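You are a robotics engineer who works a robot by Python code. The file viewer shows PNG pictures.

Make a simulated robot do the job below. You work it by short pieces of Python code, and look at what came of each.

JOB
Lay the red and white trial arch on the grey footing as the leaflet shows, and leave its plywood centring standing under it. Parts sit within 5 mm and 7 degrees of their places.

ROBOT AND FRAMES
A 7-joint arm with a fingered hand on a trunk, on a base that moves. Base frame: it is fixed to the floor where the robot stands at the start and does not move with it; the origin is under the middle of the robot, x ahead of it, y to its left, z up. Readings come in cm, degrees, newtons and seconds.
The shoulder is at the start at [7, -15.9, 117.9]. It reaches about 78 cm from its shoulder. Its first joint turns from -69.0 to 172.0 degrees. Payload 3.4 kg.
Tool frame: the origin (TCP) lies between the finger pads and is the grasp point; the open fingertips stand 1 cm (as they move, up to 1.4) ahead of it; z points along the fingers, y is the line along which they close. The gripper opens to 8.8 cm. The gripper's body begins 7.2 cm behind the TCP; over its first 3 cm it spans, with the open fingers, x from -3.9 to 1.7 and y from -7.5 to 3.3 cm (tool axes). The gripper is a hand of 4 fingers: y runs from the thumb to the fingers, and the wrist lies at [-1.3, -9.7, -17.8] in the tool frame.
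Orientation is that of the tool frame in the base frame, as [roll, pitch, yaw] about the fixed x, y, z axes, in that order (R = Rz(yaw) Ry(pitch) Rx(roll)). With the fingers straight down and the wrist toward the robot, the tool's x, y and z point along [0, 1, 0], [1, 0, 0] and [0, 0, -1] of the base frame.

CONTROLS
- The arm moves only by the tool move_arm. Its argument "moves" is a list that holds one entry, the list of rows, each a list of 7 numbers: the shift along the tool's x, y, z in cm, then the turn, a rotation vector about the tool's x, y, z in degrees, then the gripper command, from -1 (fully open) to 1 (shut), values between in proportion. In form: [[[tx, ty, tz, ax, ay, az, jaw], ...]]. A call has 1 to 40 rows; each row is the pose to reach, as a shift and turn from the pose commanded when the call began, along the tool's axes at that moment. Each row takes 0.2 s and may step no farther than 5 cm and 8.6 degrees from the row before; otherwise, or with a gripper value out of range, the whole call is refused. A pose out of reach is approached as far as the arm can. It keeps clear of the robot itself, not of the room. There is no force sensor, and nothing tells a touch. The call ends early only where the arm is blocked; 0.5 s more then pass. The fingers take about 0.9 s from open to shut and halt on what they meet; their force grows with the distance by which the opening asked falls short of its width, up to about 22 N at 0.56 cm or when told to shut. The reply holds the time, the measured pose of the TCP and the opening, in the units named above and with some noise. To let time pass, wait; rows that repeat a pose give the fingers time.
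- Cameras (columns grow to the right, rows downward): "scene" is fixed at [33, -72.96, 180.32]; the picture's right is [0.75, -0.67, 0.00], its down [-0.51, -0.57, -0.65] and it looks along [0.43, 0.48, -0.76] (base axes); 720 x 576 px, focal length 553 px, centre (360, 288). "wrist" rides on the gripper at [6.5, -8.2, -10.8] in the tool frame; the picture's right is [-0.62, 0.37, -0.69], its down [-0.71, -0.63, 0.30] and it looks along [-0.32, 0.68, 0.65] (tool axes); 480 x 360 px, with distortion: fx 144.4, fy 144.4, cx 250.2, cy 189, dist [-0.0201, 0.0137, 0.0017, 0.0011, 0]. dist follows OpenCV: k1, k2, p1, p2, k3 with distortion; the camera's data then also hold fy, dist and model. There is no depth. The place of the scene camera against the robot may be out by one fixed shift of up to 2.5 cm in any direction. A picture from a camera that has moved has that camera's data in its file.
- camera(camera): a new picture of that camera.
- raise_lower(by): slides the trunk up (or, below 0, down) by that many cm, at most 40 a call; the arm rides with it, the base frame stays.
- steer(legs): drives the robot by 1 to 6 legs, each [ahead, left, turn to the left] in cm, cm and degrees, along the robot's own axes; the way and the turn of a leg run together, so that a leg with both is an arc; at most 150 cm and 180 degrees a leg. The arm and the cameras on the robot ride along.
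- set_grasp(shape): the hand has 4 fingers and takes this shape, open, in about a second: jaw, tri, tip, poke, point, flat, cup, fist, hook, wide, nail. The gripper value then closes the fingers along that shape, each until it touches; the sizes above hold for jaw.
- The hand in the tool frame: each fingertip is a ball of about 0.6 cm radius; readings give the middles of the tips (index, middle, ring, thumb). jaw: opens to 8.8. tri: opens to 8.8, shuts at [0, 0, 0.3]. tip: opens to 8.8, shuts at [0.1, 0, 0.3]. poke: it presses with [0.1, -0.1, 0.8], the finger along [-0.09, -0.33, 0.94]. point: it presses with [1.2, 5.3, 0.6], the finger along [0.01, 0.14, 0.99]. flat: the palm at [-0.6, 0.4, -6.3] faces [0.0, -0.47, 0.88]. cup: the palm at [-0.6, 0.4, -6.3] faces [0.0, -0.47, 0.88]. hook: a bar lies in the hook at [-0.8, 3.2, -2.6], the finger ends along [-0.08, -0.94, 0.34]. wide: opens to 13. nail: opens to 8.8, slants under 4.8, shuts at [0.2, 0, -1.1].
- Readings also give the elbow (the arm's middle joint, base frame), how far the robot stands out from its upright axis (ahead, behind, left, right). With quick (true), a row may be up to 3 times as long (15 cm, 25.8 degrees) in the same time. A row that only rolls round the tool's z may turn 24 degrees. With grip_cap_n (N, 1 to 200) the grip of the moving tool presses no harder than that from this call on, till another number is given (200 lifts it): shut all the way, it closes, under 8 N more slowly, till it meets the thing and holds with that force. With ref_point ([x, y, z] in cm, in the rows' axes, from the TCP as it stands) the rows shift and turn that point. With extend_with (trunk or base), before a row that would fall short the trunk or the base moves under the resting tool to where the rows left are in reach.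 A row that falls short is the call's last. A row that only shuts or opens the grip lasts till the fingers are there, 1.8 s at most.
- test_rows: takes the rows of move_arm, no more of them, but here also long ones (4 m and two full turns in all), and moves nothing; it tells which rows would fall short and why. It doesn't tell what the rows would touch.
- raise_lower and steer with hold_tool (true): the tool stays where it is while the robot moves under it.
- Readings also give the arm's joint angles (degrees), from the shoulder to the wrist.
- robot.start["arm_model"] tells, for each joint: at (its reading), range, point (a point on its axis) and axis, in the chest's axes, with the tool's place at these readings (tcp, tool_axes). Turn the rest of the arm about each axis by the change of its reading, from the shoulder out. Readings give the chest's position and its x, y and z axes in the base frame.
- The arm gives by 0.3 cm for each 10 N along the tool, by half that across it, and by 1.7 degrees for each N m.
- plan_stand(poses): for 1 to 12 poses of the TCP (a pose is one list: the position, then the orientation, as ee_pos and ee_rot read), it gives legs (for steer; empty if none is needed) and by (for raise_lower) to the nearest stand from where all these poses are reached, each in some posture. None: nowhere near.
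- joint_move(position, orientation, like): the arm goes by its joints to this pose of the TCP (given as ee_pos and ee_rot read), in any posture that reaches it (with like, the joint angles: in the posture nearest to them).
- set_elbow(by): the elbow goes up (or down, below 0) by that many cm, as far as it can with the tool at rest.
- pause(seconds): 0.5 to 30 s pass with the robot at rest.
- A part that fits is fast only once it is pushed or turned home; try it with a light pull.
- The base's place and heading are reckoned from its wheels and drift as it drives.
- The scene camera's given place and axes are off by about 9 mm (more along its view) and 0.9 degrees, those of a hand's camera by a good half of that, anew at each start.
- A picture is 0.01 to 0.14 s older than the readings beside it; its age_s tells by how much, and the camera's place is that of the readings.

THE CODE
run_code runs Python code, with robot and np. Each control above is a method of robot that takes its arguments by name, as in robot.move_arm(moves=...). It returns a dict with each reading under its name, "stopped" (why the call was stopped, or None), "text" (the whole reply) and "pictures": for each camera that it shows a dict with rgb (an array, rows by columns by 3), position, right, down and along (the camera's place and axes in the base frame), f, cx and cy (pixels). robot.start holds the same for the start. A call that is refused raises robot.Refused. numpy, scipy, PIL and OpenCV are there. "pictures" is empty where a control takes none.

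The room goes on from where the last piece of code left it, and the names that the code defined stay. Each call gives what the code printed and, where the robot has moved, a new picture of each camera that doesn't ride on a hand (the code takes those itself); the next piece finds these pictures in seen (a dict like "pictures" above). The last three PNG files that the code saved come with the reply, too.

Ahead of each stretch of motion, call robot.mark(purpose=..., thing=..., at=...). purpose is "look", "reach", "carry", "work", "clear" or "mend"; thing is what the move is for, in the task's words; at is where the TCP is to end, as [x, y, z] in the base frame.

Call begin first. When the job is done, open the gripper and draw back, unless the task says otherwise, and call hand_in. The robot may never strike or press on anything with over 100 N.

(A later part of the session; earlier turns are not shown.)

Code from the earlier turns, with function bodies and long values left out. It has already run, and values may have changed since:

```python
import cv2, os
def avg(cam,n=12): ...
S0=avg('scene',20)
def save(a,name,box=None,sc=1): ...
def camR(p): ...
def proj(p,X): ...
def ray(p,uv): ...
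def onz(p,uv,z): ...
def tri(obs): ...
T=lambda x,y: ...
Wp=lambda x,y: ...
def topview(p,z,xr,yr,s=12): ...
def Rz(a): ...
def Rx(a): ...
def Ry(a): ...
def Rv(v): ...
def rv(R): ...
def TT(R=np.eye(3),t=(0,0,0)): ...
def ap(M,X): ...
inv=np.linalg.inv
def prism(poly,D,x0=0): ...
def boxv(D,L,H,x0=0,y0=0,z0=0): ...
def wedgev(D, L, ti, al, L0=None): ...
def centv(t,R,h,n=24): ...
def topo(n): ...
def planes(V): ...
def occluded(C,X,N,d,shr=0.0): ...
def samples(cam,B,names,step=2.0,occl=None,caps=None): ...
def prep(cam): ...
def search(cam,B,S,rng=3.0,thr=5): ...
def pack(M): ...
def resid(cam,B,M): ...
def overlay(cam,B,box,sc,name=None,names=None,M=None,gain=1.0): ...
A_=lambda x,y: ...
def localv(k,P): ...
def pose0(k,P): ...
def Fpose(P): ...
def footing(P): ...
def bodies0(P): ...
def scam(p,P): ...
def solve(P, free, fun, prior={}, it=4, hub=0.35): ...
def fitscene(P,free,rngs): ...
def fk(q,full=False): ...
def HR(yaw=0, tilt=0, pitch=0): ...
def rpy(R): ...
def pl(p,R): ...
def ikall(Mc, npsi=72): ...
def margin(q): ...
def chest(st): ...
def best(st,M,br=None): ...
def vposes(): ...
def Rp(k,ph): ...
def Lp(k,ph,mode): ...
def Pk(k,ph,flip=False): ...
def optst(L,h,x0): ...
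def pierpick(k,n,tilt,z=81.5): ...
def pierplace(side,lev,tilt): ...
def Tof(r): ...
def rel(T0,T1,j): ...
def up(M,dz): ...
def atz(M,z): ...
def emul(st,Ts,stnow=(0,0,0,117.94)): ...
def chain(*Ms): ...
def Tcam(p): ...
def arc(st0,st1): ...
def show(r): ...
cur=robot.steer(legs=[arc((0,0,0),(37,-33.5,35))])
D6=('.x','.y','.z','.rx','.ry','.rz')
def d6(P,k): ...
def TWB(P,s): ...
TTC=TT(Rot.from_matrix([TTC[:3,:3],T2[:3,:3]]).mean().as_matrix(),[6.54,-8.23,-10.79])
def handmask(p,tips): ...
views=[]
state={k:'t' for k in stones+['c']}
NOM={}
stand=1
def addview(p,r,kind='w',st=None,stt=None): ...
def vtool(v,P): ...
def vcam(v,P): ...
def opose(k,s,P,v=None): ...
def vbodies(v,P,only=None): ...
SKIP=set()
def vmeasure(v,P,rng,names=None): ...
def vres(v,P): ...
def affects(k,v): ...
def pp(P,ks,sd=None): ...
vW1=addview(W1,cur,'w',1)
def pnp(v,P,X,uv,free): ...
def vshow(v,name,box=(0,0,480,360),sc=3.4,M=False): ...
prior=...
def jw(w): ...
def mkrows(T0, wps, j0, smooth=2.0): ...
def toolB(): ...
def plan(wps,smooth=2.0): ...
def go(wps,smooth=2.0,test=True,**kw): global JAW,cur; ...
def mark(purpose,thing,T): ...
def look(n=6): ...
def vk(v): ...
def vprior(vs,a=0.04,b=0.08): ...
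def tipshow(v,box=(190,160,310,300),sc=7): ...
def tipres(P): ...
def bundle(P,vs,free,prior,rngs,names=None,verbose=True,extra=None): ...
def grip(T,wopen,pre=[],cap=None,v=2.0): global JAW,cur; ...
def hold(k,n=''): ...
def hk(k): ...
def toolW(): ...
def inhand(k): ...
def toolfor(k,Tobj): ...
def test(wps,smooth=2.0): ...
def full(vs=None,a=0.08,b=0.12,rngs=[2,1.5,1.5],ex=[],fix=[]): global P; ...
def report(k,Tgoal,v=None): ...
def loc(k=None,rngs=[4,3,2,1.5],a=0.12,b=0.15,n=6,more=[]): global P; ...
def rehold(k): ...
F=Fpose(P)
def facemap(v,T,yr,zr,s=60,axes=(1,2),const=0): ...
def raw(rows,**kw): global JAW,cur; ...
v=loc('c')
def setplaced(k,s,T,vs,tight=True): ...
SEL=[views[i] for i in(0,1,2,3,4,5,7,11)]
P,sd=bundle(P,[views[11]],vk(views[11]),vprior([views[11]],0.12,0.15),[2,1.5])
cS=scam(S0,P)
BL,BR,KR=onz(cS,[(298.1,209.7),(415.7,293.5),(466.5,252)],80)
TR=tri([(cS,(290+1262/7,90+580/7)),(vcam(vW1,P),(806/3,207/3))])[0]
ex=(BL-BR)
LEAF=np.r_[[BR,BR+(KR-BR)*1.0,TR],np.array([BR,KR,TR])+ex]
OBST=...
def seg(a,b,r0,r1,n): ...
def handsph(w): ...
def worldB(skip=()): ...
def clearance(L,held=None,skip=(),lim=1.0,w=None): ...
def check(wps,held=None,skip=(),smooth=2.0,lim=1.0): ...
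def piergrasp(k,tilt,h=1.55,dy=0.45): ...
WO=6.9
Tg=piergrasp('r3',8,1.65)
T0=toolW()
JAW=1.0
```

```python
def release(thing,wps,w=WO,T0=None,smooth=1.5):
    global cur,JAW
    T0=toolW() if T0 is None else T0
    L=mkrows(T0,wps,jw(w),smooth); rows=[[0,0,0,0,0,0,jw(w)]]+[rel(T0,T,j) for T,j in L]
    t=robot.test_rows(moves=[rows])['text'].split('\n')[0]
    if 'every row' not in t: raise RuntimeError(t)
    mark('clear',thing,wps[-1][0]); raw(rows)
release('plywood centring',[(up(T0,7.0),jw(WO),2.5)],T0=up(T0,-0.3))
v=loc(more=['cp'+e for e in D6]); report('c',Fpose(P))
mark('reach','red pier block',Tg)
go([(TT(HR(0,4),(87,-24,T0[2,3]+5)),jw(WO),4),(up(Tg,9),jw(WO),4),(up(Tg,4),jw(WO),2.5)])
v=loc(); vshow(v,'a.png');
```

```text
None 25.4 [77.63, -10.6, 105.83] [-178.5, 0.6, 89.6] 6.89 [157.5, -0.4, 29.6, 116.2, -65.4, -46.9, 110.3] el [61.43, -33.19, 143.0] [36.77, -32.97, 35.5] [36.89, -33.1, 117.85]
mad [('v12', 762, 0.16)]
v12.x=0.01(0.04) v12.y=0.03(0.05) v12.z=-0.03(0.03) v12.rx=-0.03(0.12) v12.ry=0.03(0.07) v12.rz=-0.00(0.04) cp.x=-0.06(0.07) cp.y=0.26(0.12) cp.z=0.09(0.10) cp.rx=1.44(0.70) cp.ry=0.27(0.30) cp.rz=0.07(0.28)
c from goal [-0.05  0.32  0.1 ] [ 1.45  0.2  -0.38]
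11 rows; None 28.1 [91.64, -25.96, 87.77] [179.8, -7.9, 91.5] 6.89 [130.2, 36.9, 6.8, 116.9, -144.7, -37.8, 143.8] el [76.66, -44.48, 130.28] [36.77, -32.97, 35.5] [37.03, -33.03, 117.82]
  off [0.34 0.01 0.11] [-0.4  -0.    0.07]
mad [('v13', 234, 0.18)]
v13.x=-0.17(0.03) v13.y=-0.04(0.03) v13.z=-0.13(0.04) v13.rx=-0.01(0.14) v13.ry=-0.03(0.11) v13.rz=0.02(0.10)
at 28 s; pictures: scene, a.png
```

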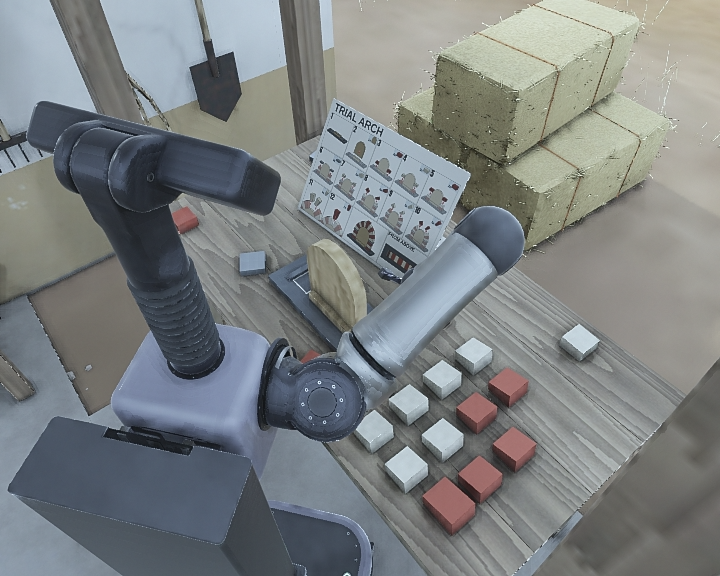

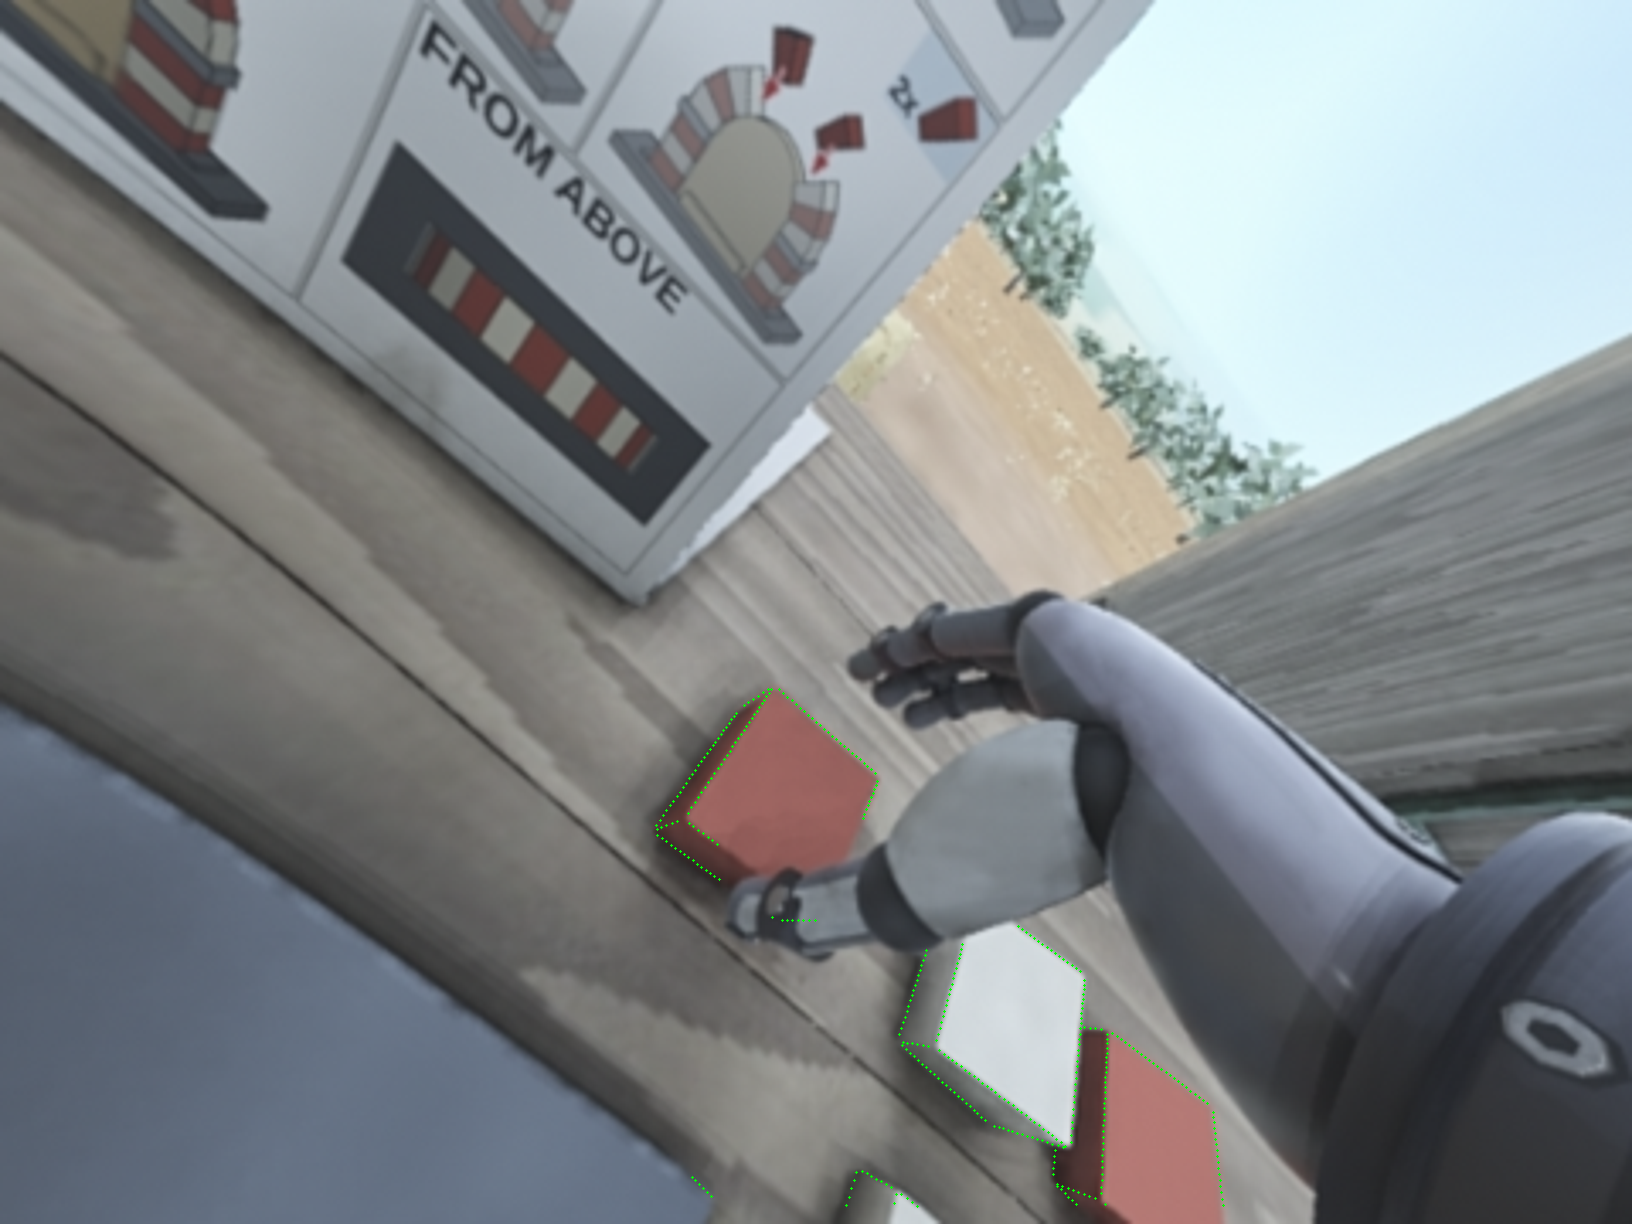

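```python
def samples(cam,B,names,step=2.0,occl=None,caps=None):
    C=cam['position']; PL={k:planes(V) for k,V in B.items() if len(V)>=6}; out=[]; h,w=cam['rgb'].shape[:2]; al=camR(cam)[:,2]
    for k in names:
        V=B[k]
        if len(V)==2: E=[(0,1,2)]
        else:
            N,d=PL[k]; cen=V.mean(0); fr=(N@C-d)/np.linalg.norm(C-cen); E=[]
            for i,j,f,g in topo(len(V)//2):
                if max(fr[f],fr[g])<=0.0: continue
                both=min(fr[f],fr[g])>0
                if both and (N[f]@N[g]>0.8): continue
                if both and min(fr[f],fr[g])<0.10: continue
                E.append((i,j,1 if both else 0))
        for i,j,kind in E:
            ss=np.linspace(0,1,40 if len(V)<20 else 8); X=V[i]*(1-ss[:,None])+V[j]*ss[:,None]; D=X-C
            ok=(D@al)>0.35*np.linalg.norm(D,axis=1)
            if ok.sum()<2: continue
            ss=ss[ok]; uv=proj(cam,X[ok]); cl=np.r_[0,np.cumsum(np.linalg.norm(np.diff(uv,axis=0),axis=1))]; l=cl[-1]
            mg=2.0 if len(V)<20 else 0.5
            if l<2*mg+0.5: continue
            m=int(min(40,max(1,(l-2*mg)/step+1)))
            out+=[(k,i,j,s,kind) for s in np.interp(np.linspace(mg,l-mg,m) if m>1 else [l/2],cl,ss)]
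    if not out: return []
    X=np.array([B[k][i]*(1-s)+B[k][j]*s for k,i,j,s,_ in out]); kk=np.array([o[0] for o in out])
    uv=proj(cam,X); ok=(uv[:,0]>5)&(uv[:,0]<w-5)&(uv[:,1]>5)&(uv[:,1]<h-5)
    for k,(N,d) in PL.items(): ok&=~(occluded(C,X,N,d,0.0)&(kk!=k))
    if 'mask' in cam:
        u=np.clip(uv.astype(int),0,[w-1,h-1]); ok&=~cam['mask'][u[:,1],u[:,0]]
    return [o for o,q in zip(out,ok) if q]
def armmask(p,r):
    c=scam(p,P); TW=TWB(P,stand); Tc=TW@TT(np.array(r['chest axes']).T,r['chest position']); M,ps,ax=fk(np.array(r['joint angles']),True)
    S=seg(ps[1],ps[2],7.5,6,3)+seg(ps[2],ps[3],5,5,8)+seg(ps[3],ps[5],5,4.2,10)+seg((5,-8,38),(5,8,38),4.5,4.5,6)+seg((2,0,0),(2,0,36),5,5,10)+seg((4,0,-8),(4,0,0),11,11,2)
    S=np.array(S); X=ap(Tc,S[:,:3]); R=S[:,3]
    H,_=handsph(max(r['gripper_width'],0)); X=np.r_[X,ap(TW@Tof(r),H[:,:3])]; R=np.r_[R,H[:,3]+0.35]
    m=np.zeros((576,720),np.uint8); z=(X-c['position'])@camR(c)[:,2]
    for u,zz,rr in zip(proj(c,X),z,R):
        if zz>5: cv2.circle(m,(int(u[0]),int(u[1])),int(rr*c['f']/zz*1.08+1),1,-1)
    return m>0
def slook(n=4):
    p=avg('scene',n); p['mask']=armmask(p,cur); v=addview(p,cur,'s'); views.insert(-1,views.pop()); return v
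def loc(k=None,rngs=[4,3,2,1.5],a=0.12,b=0.15,n=6,more=[],also=[],new=True):
    global P
    v=look(n) if new else views[-1]; fr=vk(v)+(hk(k) if k else [])+more
    pr={**prior,**vprior([v],a,b)}
    if k: pr.update({kk:(P.get(kk,0),0.3 if i<3 else 2.0) for i,kk in enumerate(hk(k))})
    P,sd=bundle(P,[v]+also,fr,pr,rngs); pp(P,fr,sd); return v
_n=[100]
_add=addview
def addview(p,r,kind='w',st=None,stt=None):
    v=_add(p,r,kind,st,stt); _n[0]+=1; v['id']='v%d'%_n[0]; return v
vs=slook()
for e in D6: P['cp'+e]=0.0
P,sd=bundle(P,[vs,views[12]],['cp'+e for e in D6]+vk(views[12]),{**prior,**vprior([views[12]],0.12,0.15)},[2,2,1.5]); report('c',Fpose(P))
q=dict(vs['cam']); q['rgb']=q['rgb']*np.where(q['mask'],0.6,1)[...,None]; overlay(scam(q,P),vbodies(vs,P),(0,80,600,480),2.5,'a.png')
v=loc(new=False)
e1=(BL-BR)/np.linalg.norm(BL-BR); e2=TR-BR; e2-=e1*(e2@e1); e2/=np.linalg.norm(e2); TL_=TT(np.c_[np.cross(e1,e2),e1,e2],BR)
save(facemap(v,TL_,(22,0),(20,0),70)*1.5,'b.png')
```

```text
mad [('v101', 1202, 0.12), ('v12', 769, 0.18)]
c from goal [-0.01  0.09  0.01] [ 0.    0.24 -0.23]
mad [('v13', 250, 0.17)]
v13.x=-0.16(0.03) v13.y=-0.04(0.02) v13.z=-0.13(0.04) v13.rx=-0.01(0.14) v13.ry=-0.01(0.10) v13.rz=-0.02(0.07)
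at 28 s; pictures: a.png, b.png
```

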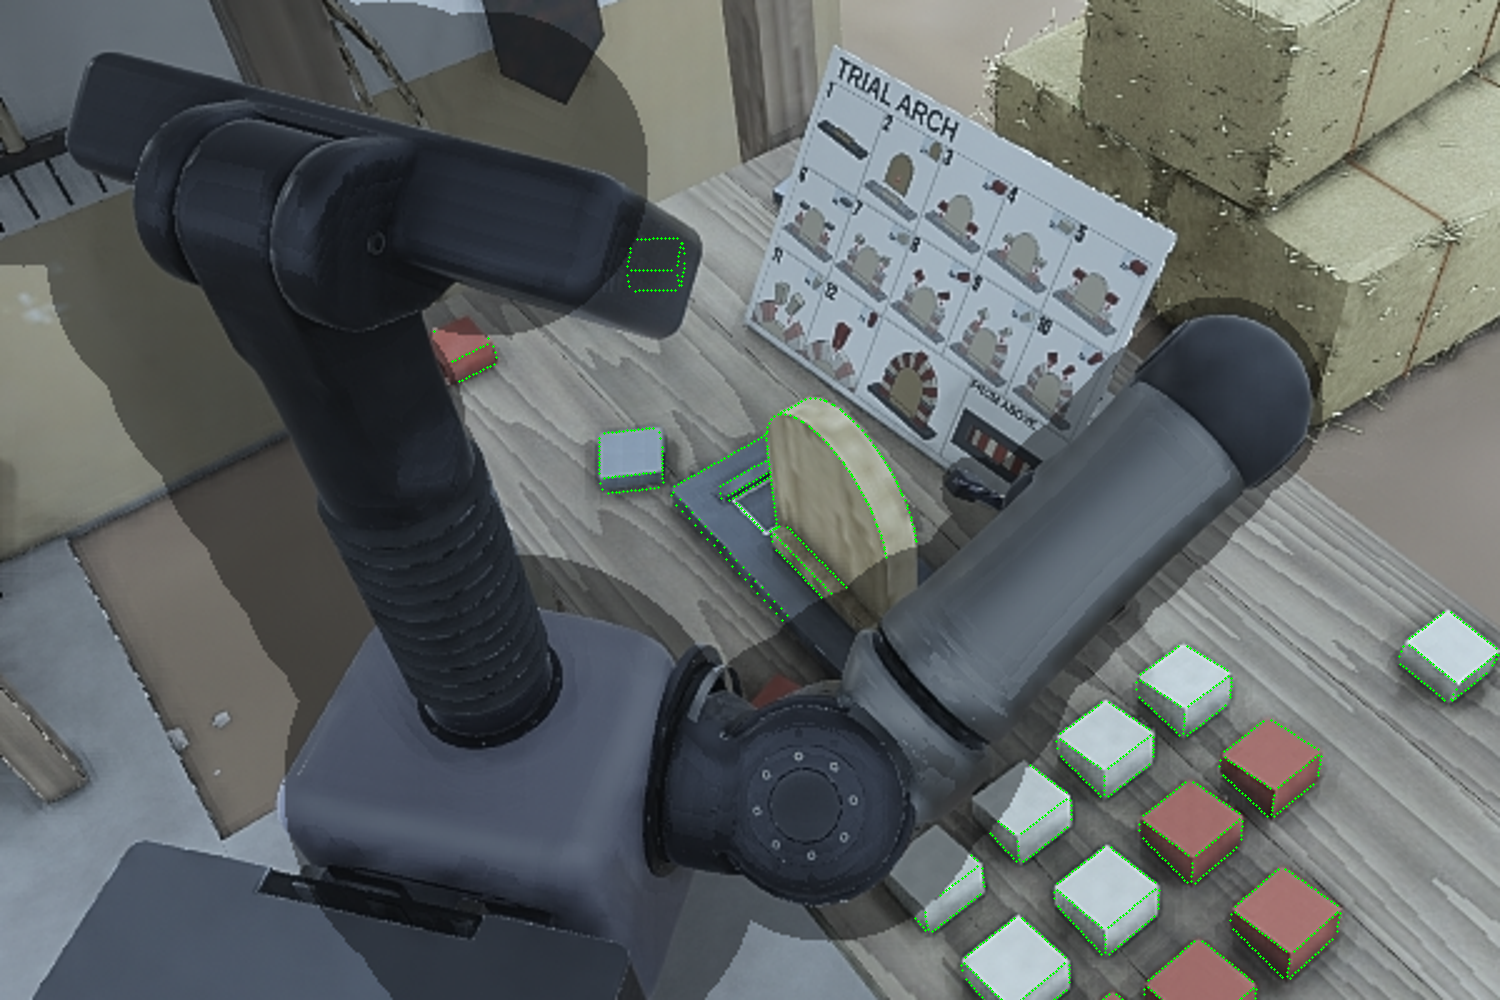

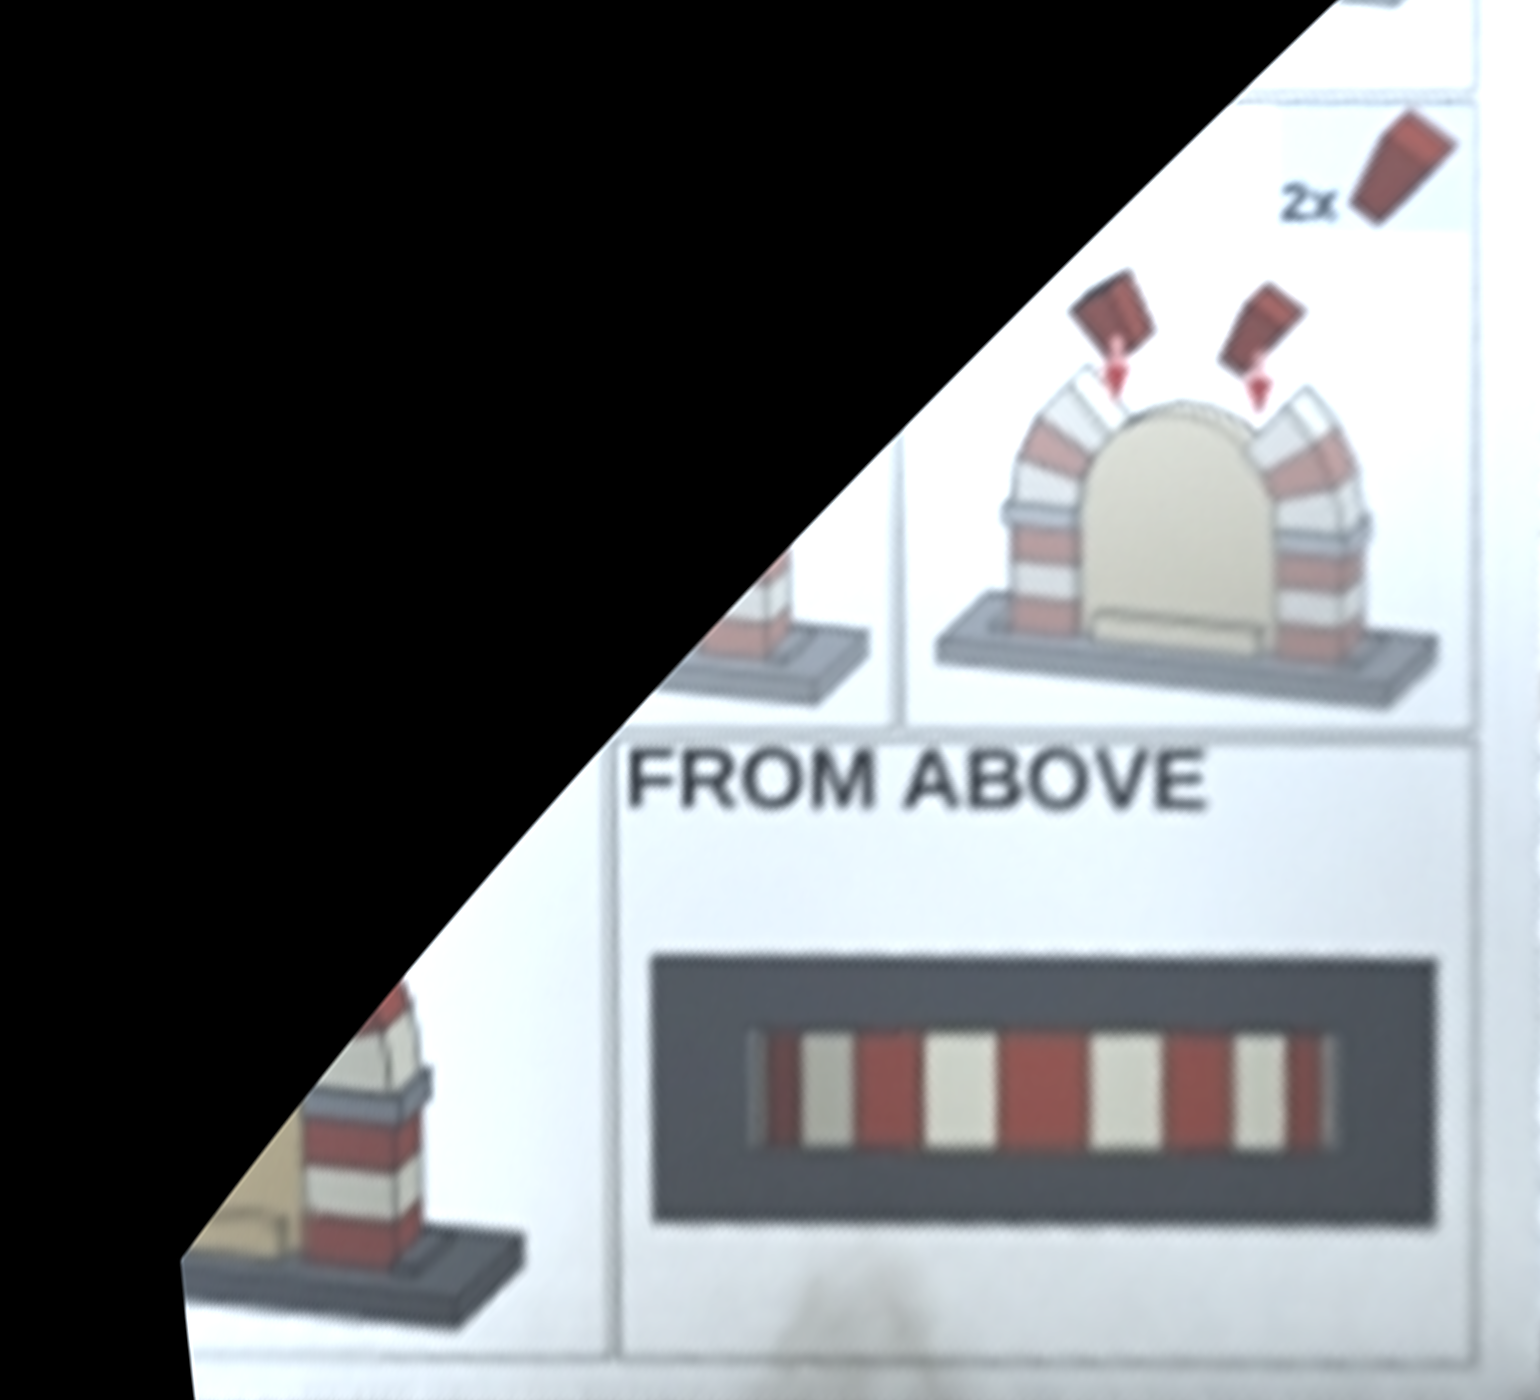

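```python
Tg=piergrasp('r3',8,1.65)
mark('reach','red pier block',Tg)
grip(Tg,WO,cap=12,v=1.6)
hold('r3'); v=loc('r3'); report('r3',pose0('r3',P)); vshow(v,'a.png',(120,140,360,330),6);
```

```text
None 31.0 [91.75, -26.29, 83.59] [-179.9, -7.6, 91.4] 5.0 [120.3, 40.9, 12.2, 112.3, -149.1, -40.3, 143.1] el [78.06, -44.88, 126.36] [36.77, -32.97, 35.5] [36.91, -33.09, 117.81]
[[0.52, 3.09, 0.31], [-0.9, 3.09, 0.27], [-2.25, 2.97, 0.03], [0.03, -3.17, 0.32]]
  off [-0.01  0.11  0.23] [ 0.18 -0.33 -0.06]
mad [('v102', 190, 0.11)]
v102.x=-0.10(0.07) v102.y=-0.00(0.01) v102.z=-0.17(0.04) v102.rx=-0.03(0.14) v102.ry=-0.05(0.12) v102.rz=0.11(0.08) r3h.x=0.03(0.07) r3h.y=0.18(0.05) r3h.z=-0.16(0.15) r3h.rx=0.14(0.74) r3h.ry=0.28(1.27) r3h.rz=-1.44(0.62)
r3 from goal [ 0.02  0.06 -0.  ] [ 0.09  0.27 -1.55]
at 31 s; pictures: scene, a.png
```

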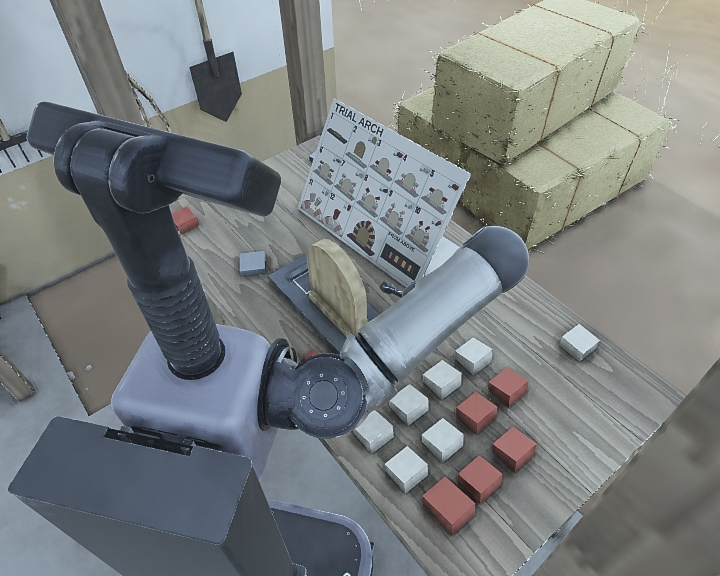

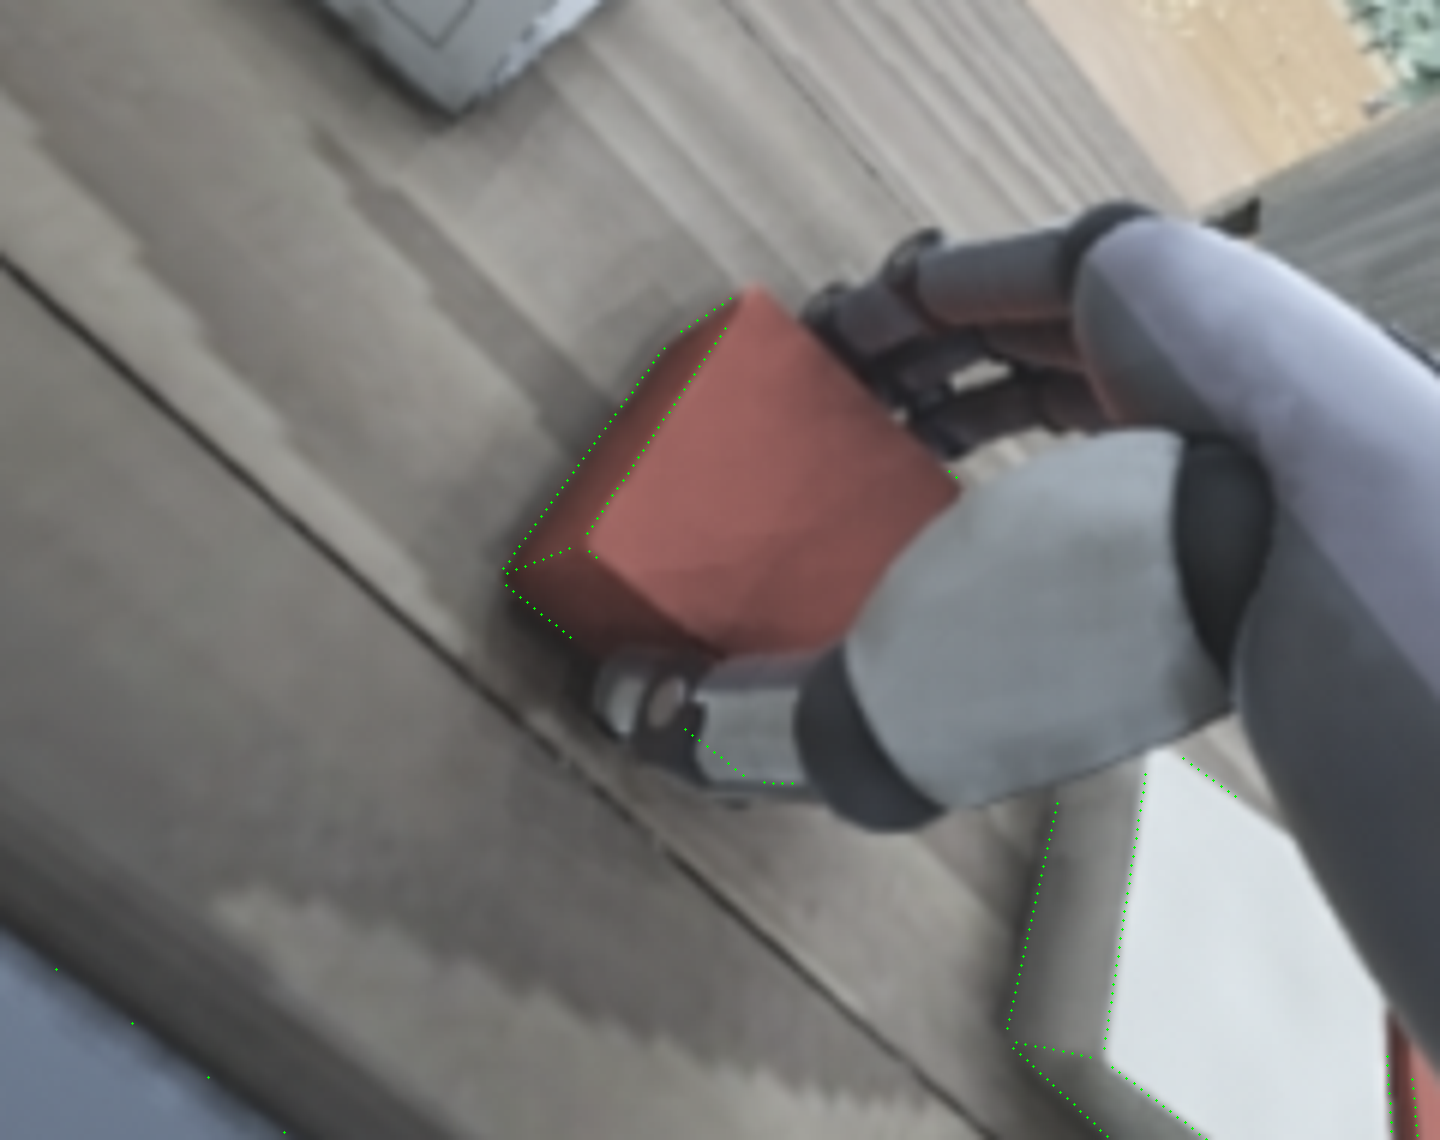

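```python
PALM=[(312,210),(298,187),(302,176),(313,171),(330,180),(353,192),(430,255),(460,235),(480,235),(480,360),(382,360),(382,340),(347,310),(323,262),(279,278),(270,282),(260,280),(242,278),(225,269),(216,257),(220,246),(237,247),(258,245),(261,236),(278,220),(294,210)]
MH=np.zeros((360,480),np.uint8); cv2.fillPoly(MH,[np.array(PALM,np.int32)],1); MH=MH>0
def handmask(p,tips):
    m=np.zeros((360,480),np.uint8)
    poly=np.array([(885,545),(915,510),(970,525),(1060,575),(1290,765),(1380,705),(1440,705),(1440,1080),(1145,1080),(1145,1020),(1040,930),(965,790),(900,815),(800,845),(755,810),(750,740),(800,690),(885,630)])/3
    cv2.fillPoly(m,[poly.astype(np.int32)],1)
    T=TTC@d6(P,'w'); c=dict(p); c['position']=T[:3,3]; c['right'],c['down'],c['along']=T[:3,:3].T
    uv=proj(c,np.array(tips)); uv[3]+=(2,2)
    for u,root,r in zip(uv,[(305,184),(305,195),(305,203),(262,263)],[10,9,9,13]):
        cv2.line(m,tuple(int(x) for x in u),root,1,2*r)
    return m>0
_samples=samples
def vmeasure(v,P,rng,names=None):
    c=vcam(v,P);B=vbodies(v,P); nm=[k for k in (names or B) if k not in SKIP and k in B]
    held=[k for k in nm if v['kind']=='w' and k!='c' and v['state'].get(k,'t')[0]=='h']
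    S=samples(c,B,[k for k in nm if k not in held],step=2.0 if v['kind']=='s' else 2.5)
    if held:
        c2=dict(c); c2['mask']=MH; S=S+samples(c2,B,held,step=1.5)
    M=search(c,B,S,rng); v['M']=pack(M) if M and len(M['S']) else None
    if v['M']: M['w']=M['w']*np.array([0.5 if s[0]=='F' else 1 for s in M['S']])
def locgrip(k,new=True):
    global P
    v=look() if new else views[-1]; sx=state[k]
    state[k]='t'; v['state'][k]='t'; P,sd=bundle(P,[v],vk(v),vprior([v],0.12,0.15),[3,2],names=[n for n in vbodies(v,P) if n!=k],verbose=False)
    hold(k); v['state'][k]=state[k]
    pr={**vprior([v],0.12,0.15),**{kk:(0,s) for kk,s in zip(hk(k),[0.3,0.3,0.05,0.4,0.6,3])}}
    P,sd=bundle(P,[v],vk(v)+hk(k),pr,[3,2,1.5]); pp(P,vk(v)+hk(k),sd); return v
def locheld(k,more=[],also=[],new=True,sg=(0.1,0.1,0.08,0.8,1.0,1.2),rngs=[4,3,2,1.5]):
    global P
    if new: rehold(k)
    v=look() if new else views[-1]
    pr={**prior,**vprior([v],0.15,0.15),**{kk:(0,s) for kk,s in zip(hk(k),sg)}}
    P,sd=bundle(P,[v]+also,vk(v)+hk(k)+more,pr,rngs); pp(P,vk(v)+hk(k)+more,sd); return v
v=locgrip('r3',new=False)
YP=11.3
def piergoal(side,z): return Fpose(P)@TT(t=(0,side*YP,z))
G=piergoal(-1,0); T0=toolW(); Tf=toolfor('r3',G)
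wps=[(up(T0,4.6),1,2.0),(up(toolfor('r3',G@TT(t=(3,-1.5,0))),3.2),1,3),(up(Tf,1.5),1,1.5)]
check(wps,held='r3')
```

```text
mad [('v102', 266, 0.1)]
v102.x=-0.09(0.07) v102.y=-0.01(0.01) v102.z=-0.17(0.04) v102.rx=-0.03(0.14) v102.ry=-0.05(0.12) v102.rz=0.11(0.09) r3h.x=0.04(0.04) r3h.y=0.06(0.02) r3h.z=-0.01(0.04) r3h.rx=0.01(0.33) r3h.ry=0.27(0.43) r3h.rz=-1.58(0.49)
11 every row is in reach
   {('tip', 'table'): (0.74, 0), ('HELD', 'table'): (0.14, 0), ('cam', 'c'): (-0.29, 6), ('HELD', 'c'): (0.25, 10), ('HELD', 'stR'): (0.76, 10)}
at 31 s; pictures: scene
```

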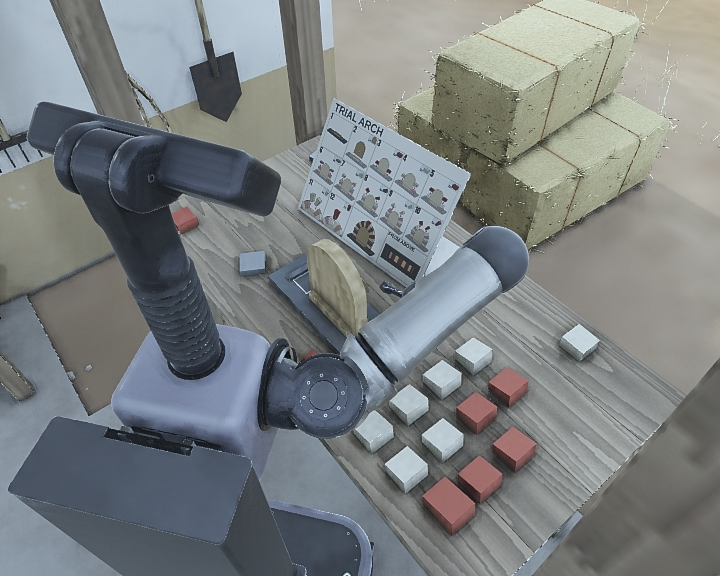

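```python
wps=[(up(T0,4.0),1,2.0),(up(toolfor('r3',G@TT(t=(3,-4.2,0))),3.0),1,3),(up(toolfor('r3',G@TT(t=(0,-0.3,0))),1.5),1,1.5)]
check(wps,held='r3',lim=1.6)
mark('carry','red pier block',Tf)
go(wps); v=locheld('r3'); report('r3',G); vshow(v,'a.png',(100,110,360,330),6);
```

```text
12 every row is in reach
   {('tip', 'table'): (0.73, 0), ('HELD', 'table'): (0.14, 0), ('cam', 'c'): (0.93, 3), ('HELD', 'stR'): (0.76, 11), ('HELD', 'c'): (0.55, 11), ('tip', 'stR'): (1.39, 11), ('HELD', 'F'): (1.5, 11)}
12 rows; None 33.8 [76.87, -22.37, 87.03] [-180.0, -7.8, 88.0] 4.97 [118.9, 32.6, 25.4, 137.6, -141.9, -69.0, 159.0] el [78.35, -40.31, 127.37] [36.77, -32.97, 35.5] [36.89, -33.05, 117.86]
  off [-0.09 -0.03  0.03] [0.05 0.28 0.08]
mad [('v103', 565, 0.27)]
v103.x=0.03(0.01) v103.y=0.07(0.01) v103.z=-0.03(0.01) v103.rx=0.06(0.12) v103.ry=-0.05(0.04) v103.rz=-0.10(0.04) r3h2.x=-0.04(0.05) r3h2.y=-0.04(0.04) r3h2.z=0.00(0.06) r3h2.rx=0.39(0.58) r3h2.ry=0.23(0.61) r3h2.rz=0.38(0.74)
r3 from goal [-0.   -0.39  1.5 ] [0.62 0.34 0.41]
at 34 s; pictures: scene, a.png
```

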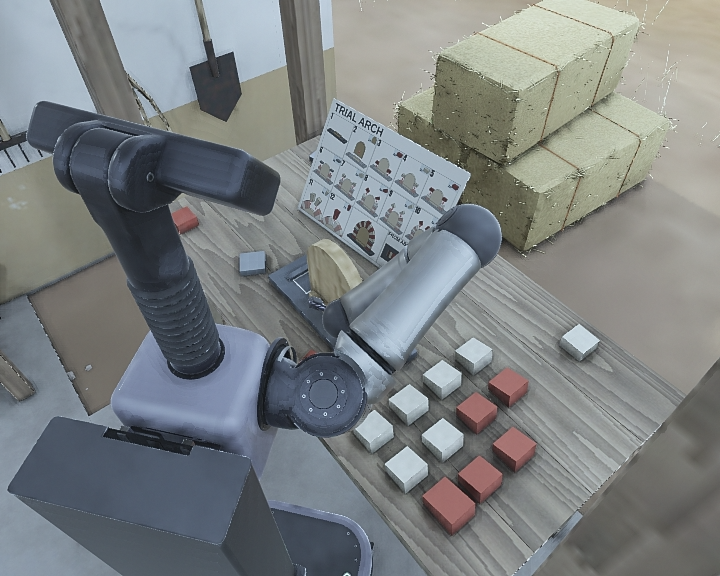

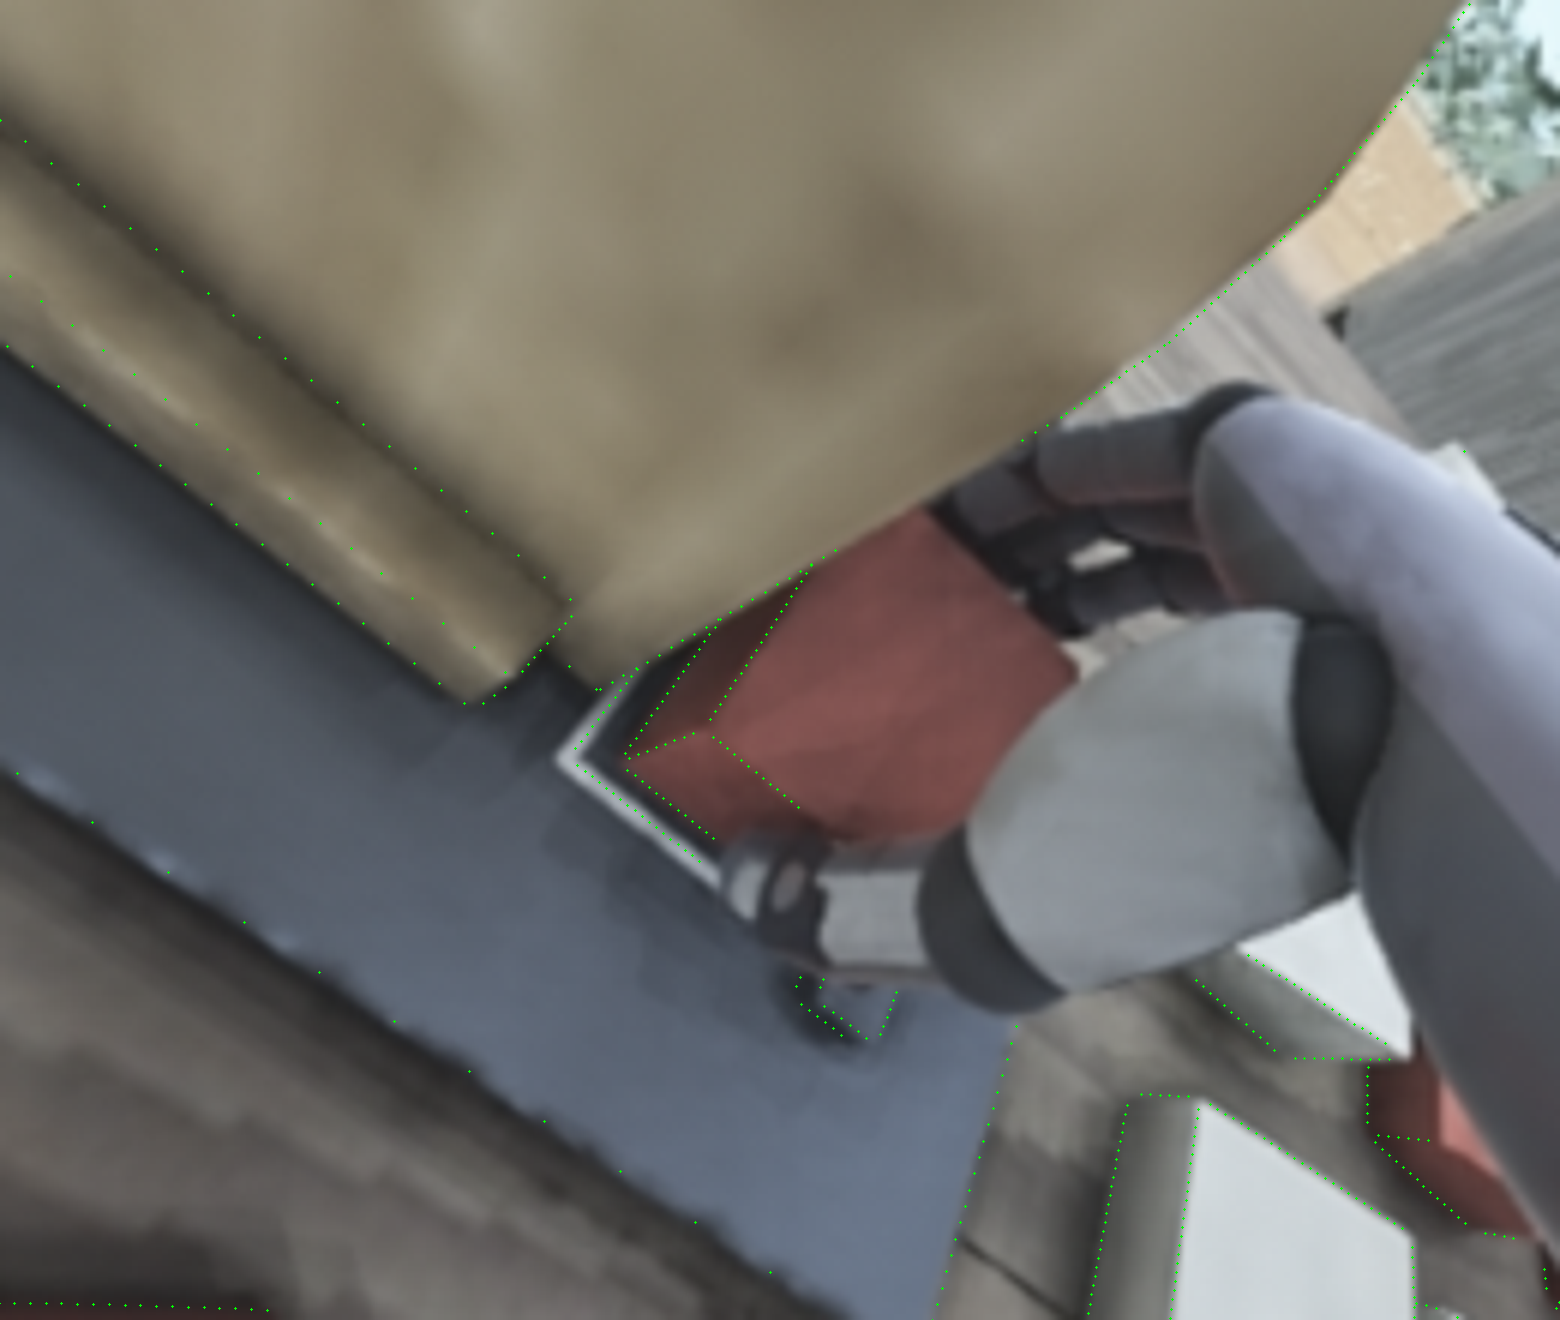

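```python
G=Fpose(P)@TT(t=(0,-11.2,0))
go([(toolfor('r3',G@TT(t=(0,0,1.1))),1,0.35),(toolfor('r3',G@TT(t=(0,0,0.0))),1,0.45)],smooth=1.0)
v=locheld('r3'); report('r3',G); vshow(v,'a.png',(100,110,360,330),6);
```

```text
6 rows; None 35.4 [77.02, -21.85, 85.67] [179.5, -7.4, 87.5] 4.97 [115.3, 30.3, 26.6, 134.9, -142.1, -70.0, 160.5] el [78.37, -38.65, 126.25] [36.77, -32.97, 35.5] [36.91, -33.08, 117.73]
  off [ 0.06  0.06 -0.05] [-0.23  0.25 -0.03]
mad [('v104', 434, 0.24)]
v104.x=0.02(0.03) v104.y=0.02(0.01) v104.z=-0.11(0.02) v104.rx=0.02(0.11) v104.ry=-0.04(0.05) v104.rz=0.03(0.04) r3h3.x=0.01(0.05) r3h3.y=0.00(0.05) r3h3.z=0.02(0.06) r3h3.rx=-0.03(0.65) r3h3.ry=0.11(0.63) r3h3.rz=0.12(0.80)
r3 from goal [0.09 0.06 0.18] [ 0.18 -0.09  0.09]
at 35 s; pictures: scene, a.png
```

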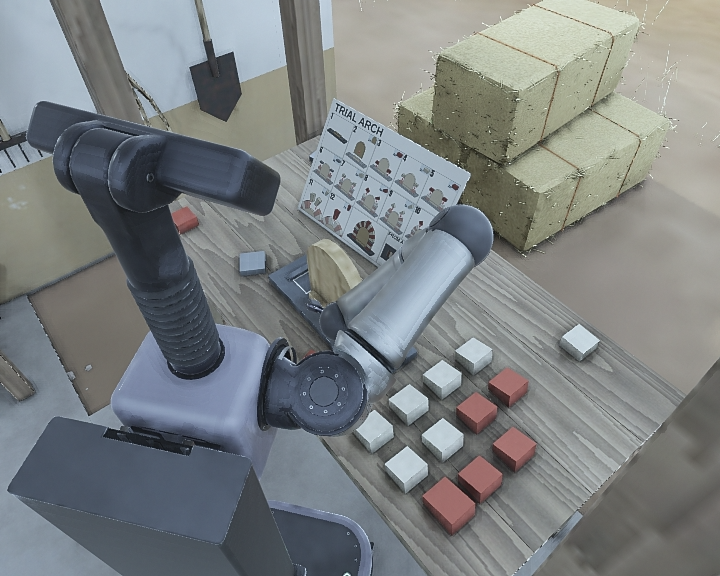

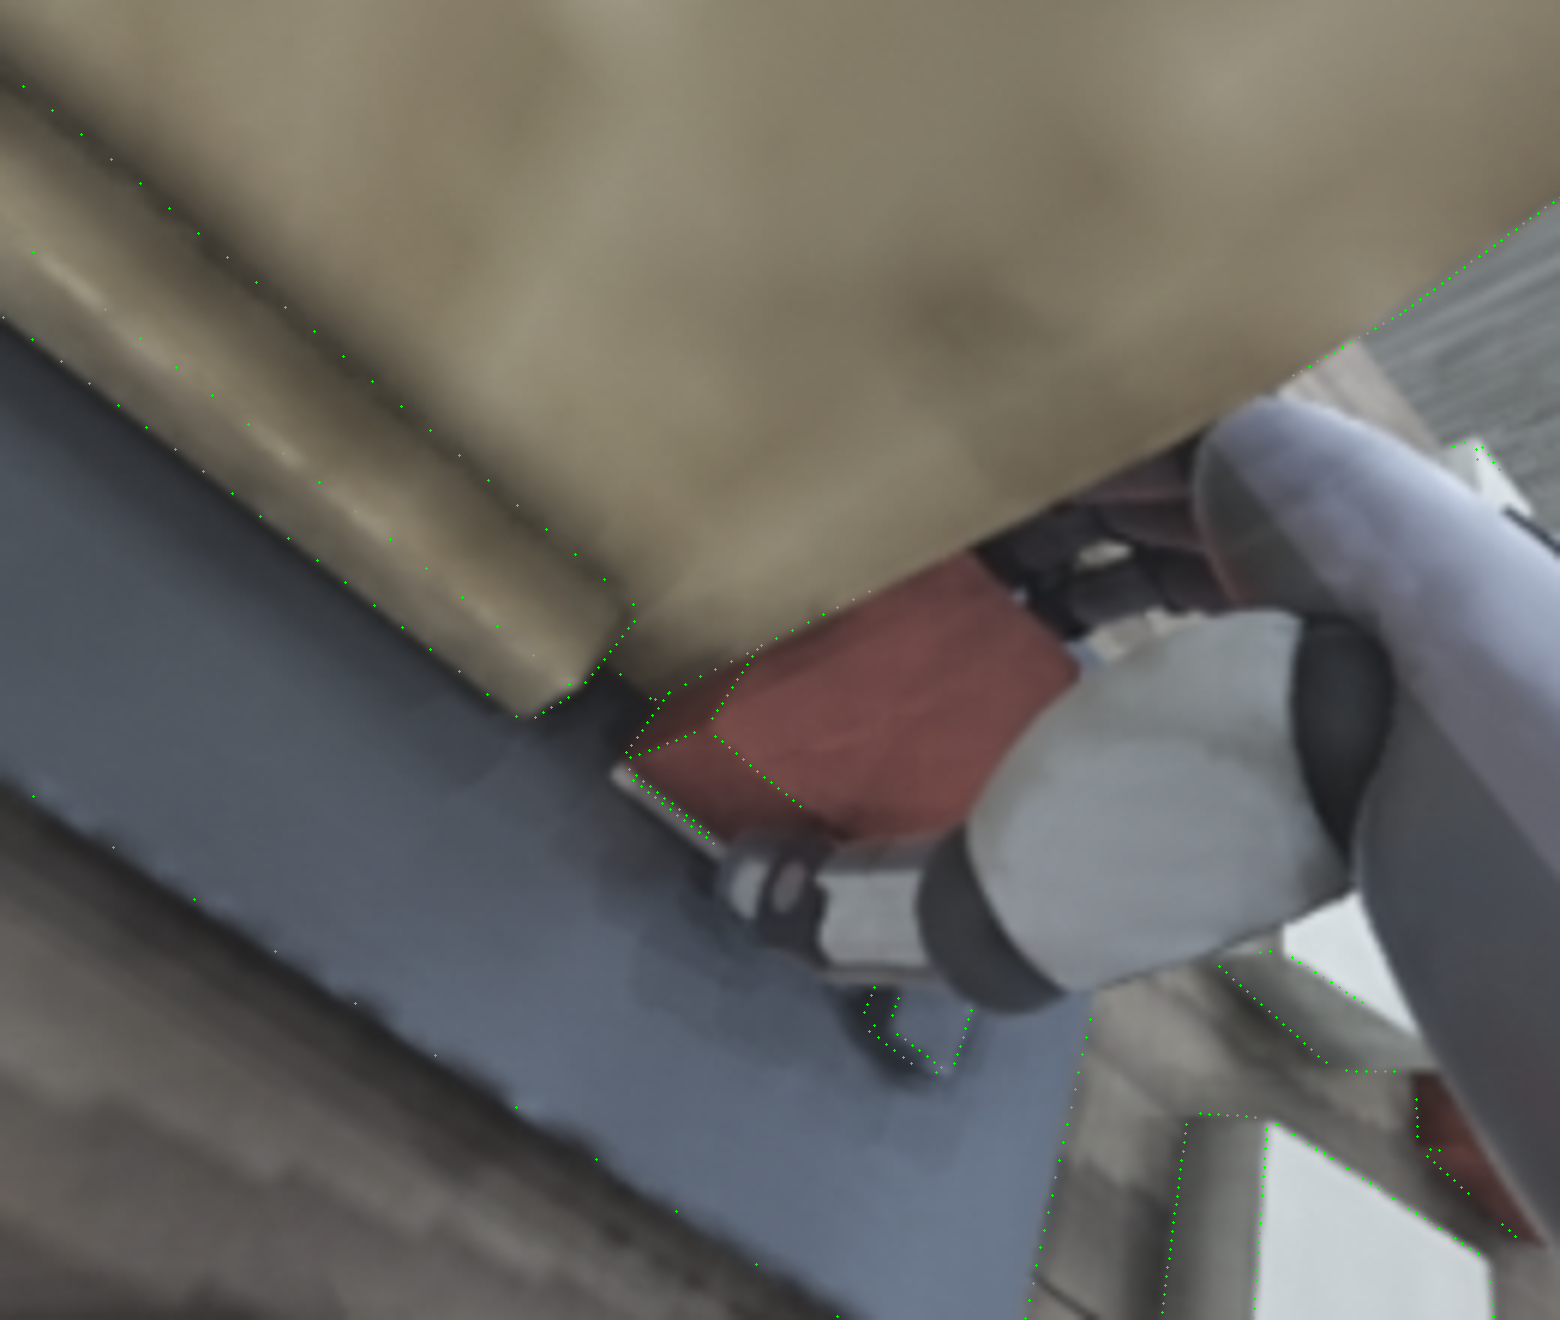

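```python
def settle(k,G,tz=True):
    E=inv(G)@opose(k,state[k],P,views[-1]); NOM[k+'p']=inv(Fpose(P))@G; state[k]='p'
    x=np.r_[E[:3,3],rv(E[:3,:3])]
    for e,a,sg in zip(D6,x,[0.15,0.15,0.03,0.15,0.15,1.5]):
        if tz and e in('.z','.rx','.ry'): a=0.0
        P[k+'p'+e]=float(a); prior[k+'p'+e]=(float(a),sg if tz else (0.15 if e in D6[:3] else 1.5))
def pk(k): return [k+'p'+e for e in D6]
GR0=G; settle('r3',G)
def longtest(Ts):
    T0=toolW(); return robot.test_rows(moves=[[rel(T0,T,-1) for T in Ts]])['text'].split('\n')[0][:260]
T0=toolW(); Tl=T0.copy(); Tl[:3,3]+=[0,-0.5,4.6]
GL=piergoal(1,0)
for k in('r1','r2'):
  for tilt in(-14,-10):
    Tg=piergrasp(k,tilt,1.5); Tf=GL@inv(pose0(k,P))@Tg
    Tm=up(Tf,5); Tm[:3,3]+=[-9,-3,0]
    print(k,tilt,longtest([Tl,up(Tg,6),Tg,up(Tg,6),Tm,up(Tf,2),Tf]))
```

```text
r1 -14 every row is in reach
r1 -10 every row is in reach
r2 -14 would fall short: row 2, 3, 4 (row 2: joint 4 at its end (1 is at the shoulder); short by 12.4 cm and 18.0 degrees; another posture of the arm reaches the last pose; with extend_with the robot looks for a place from which the rows are in reach)
r2 -10 would fall short: row 2, 3, 4, 5 (row 2: joint 4 at its end (1 is at the shoulder); short by 12.6 cm and 15.0 degrees; another posture of the arm reaches the last pose; with extend_with the robot looks for a place from which the rows are in reach)
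at 35 s; pictures: scene
```

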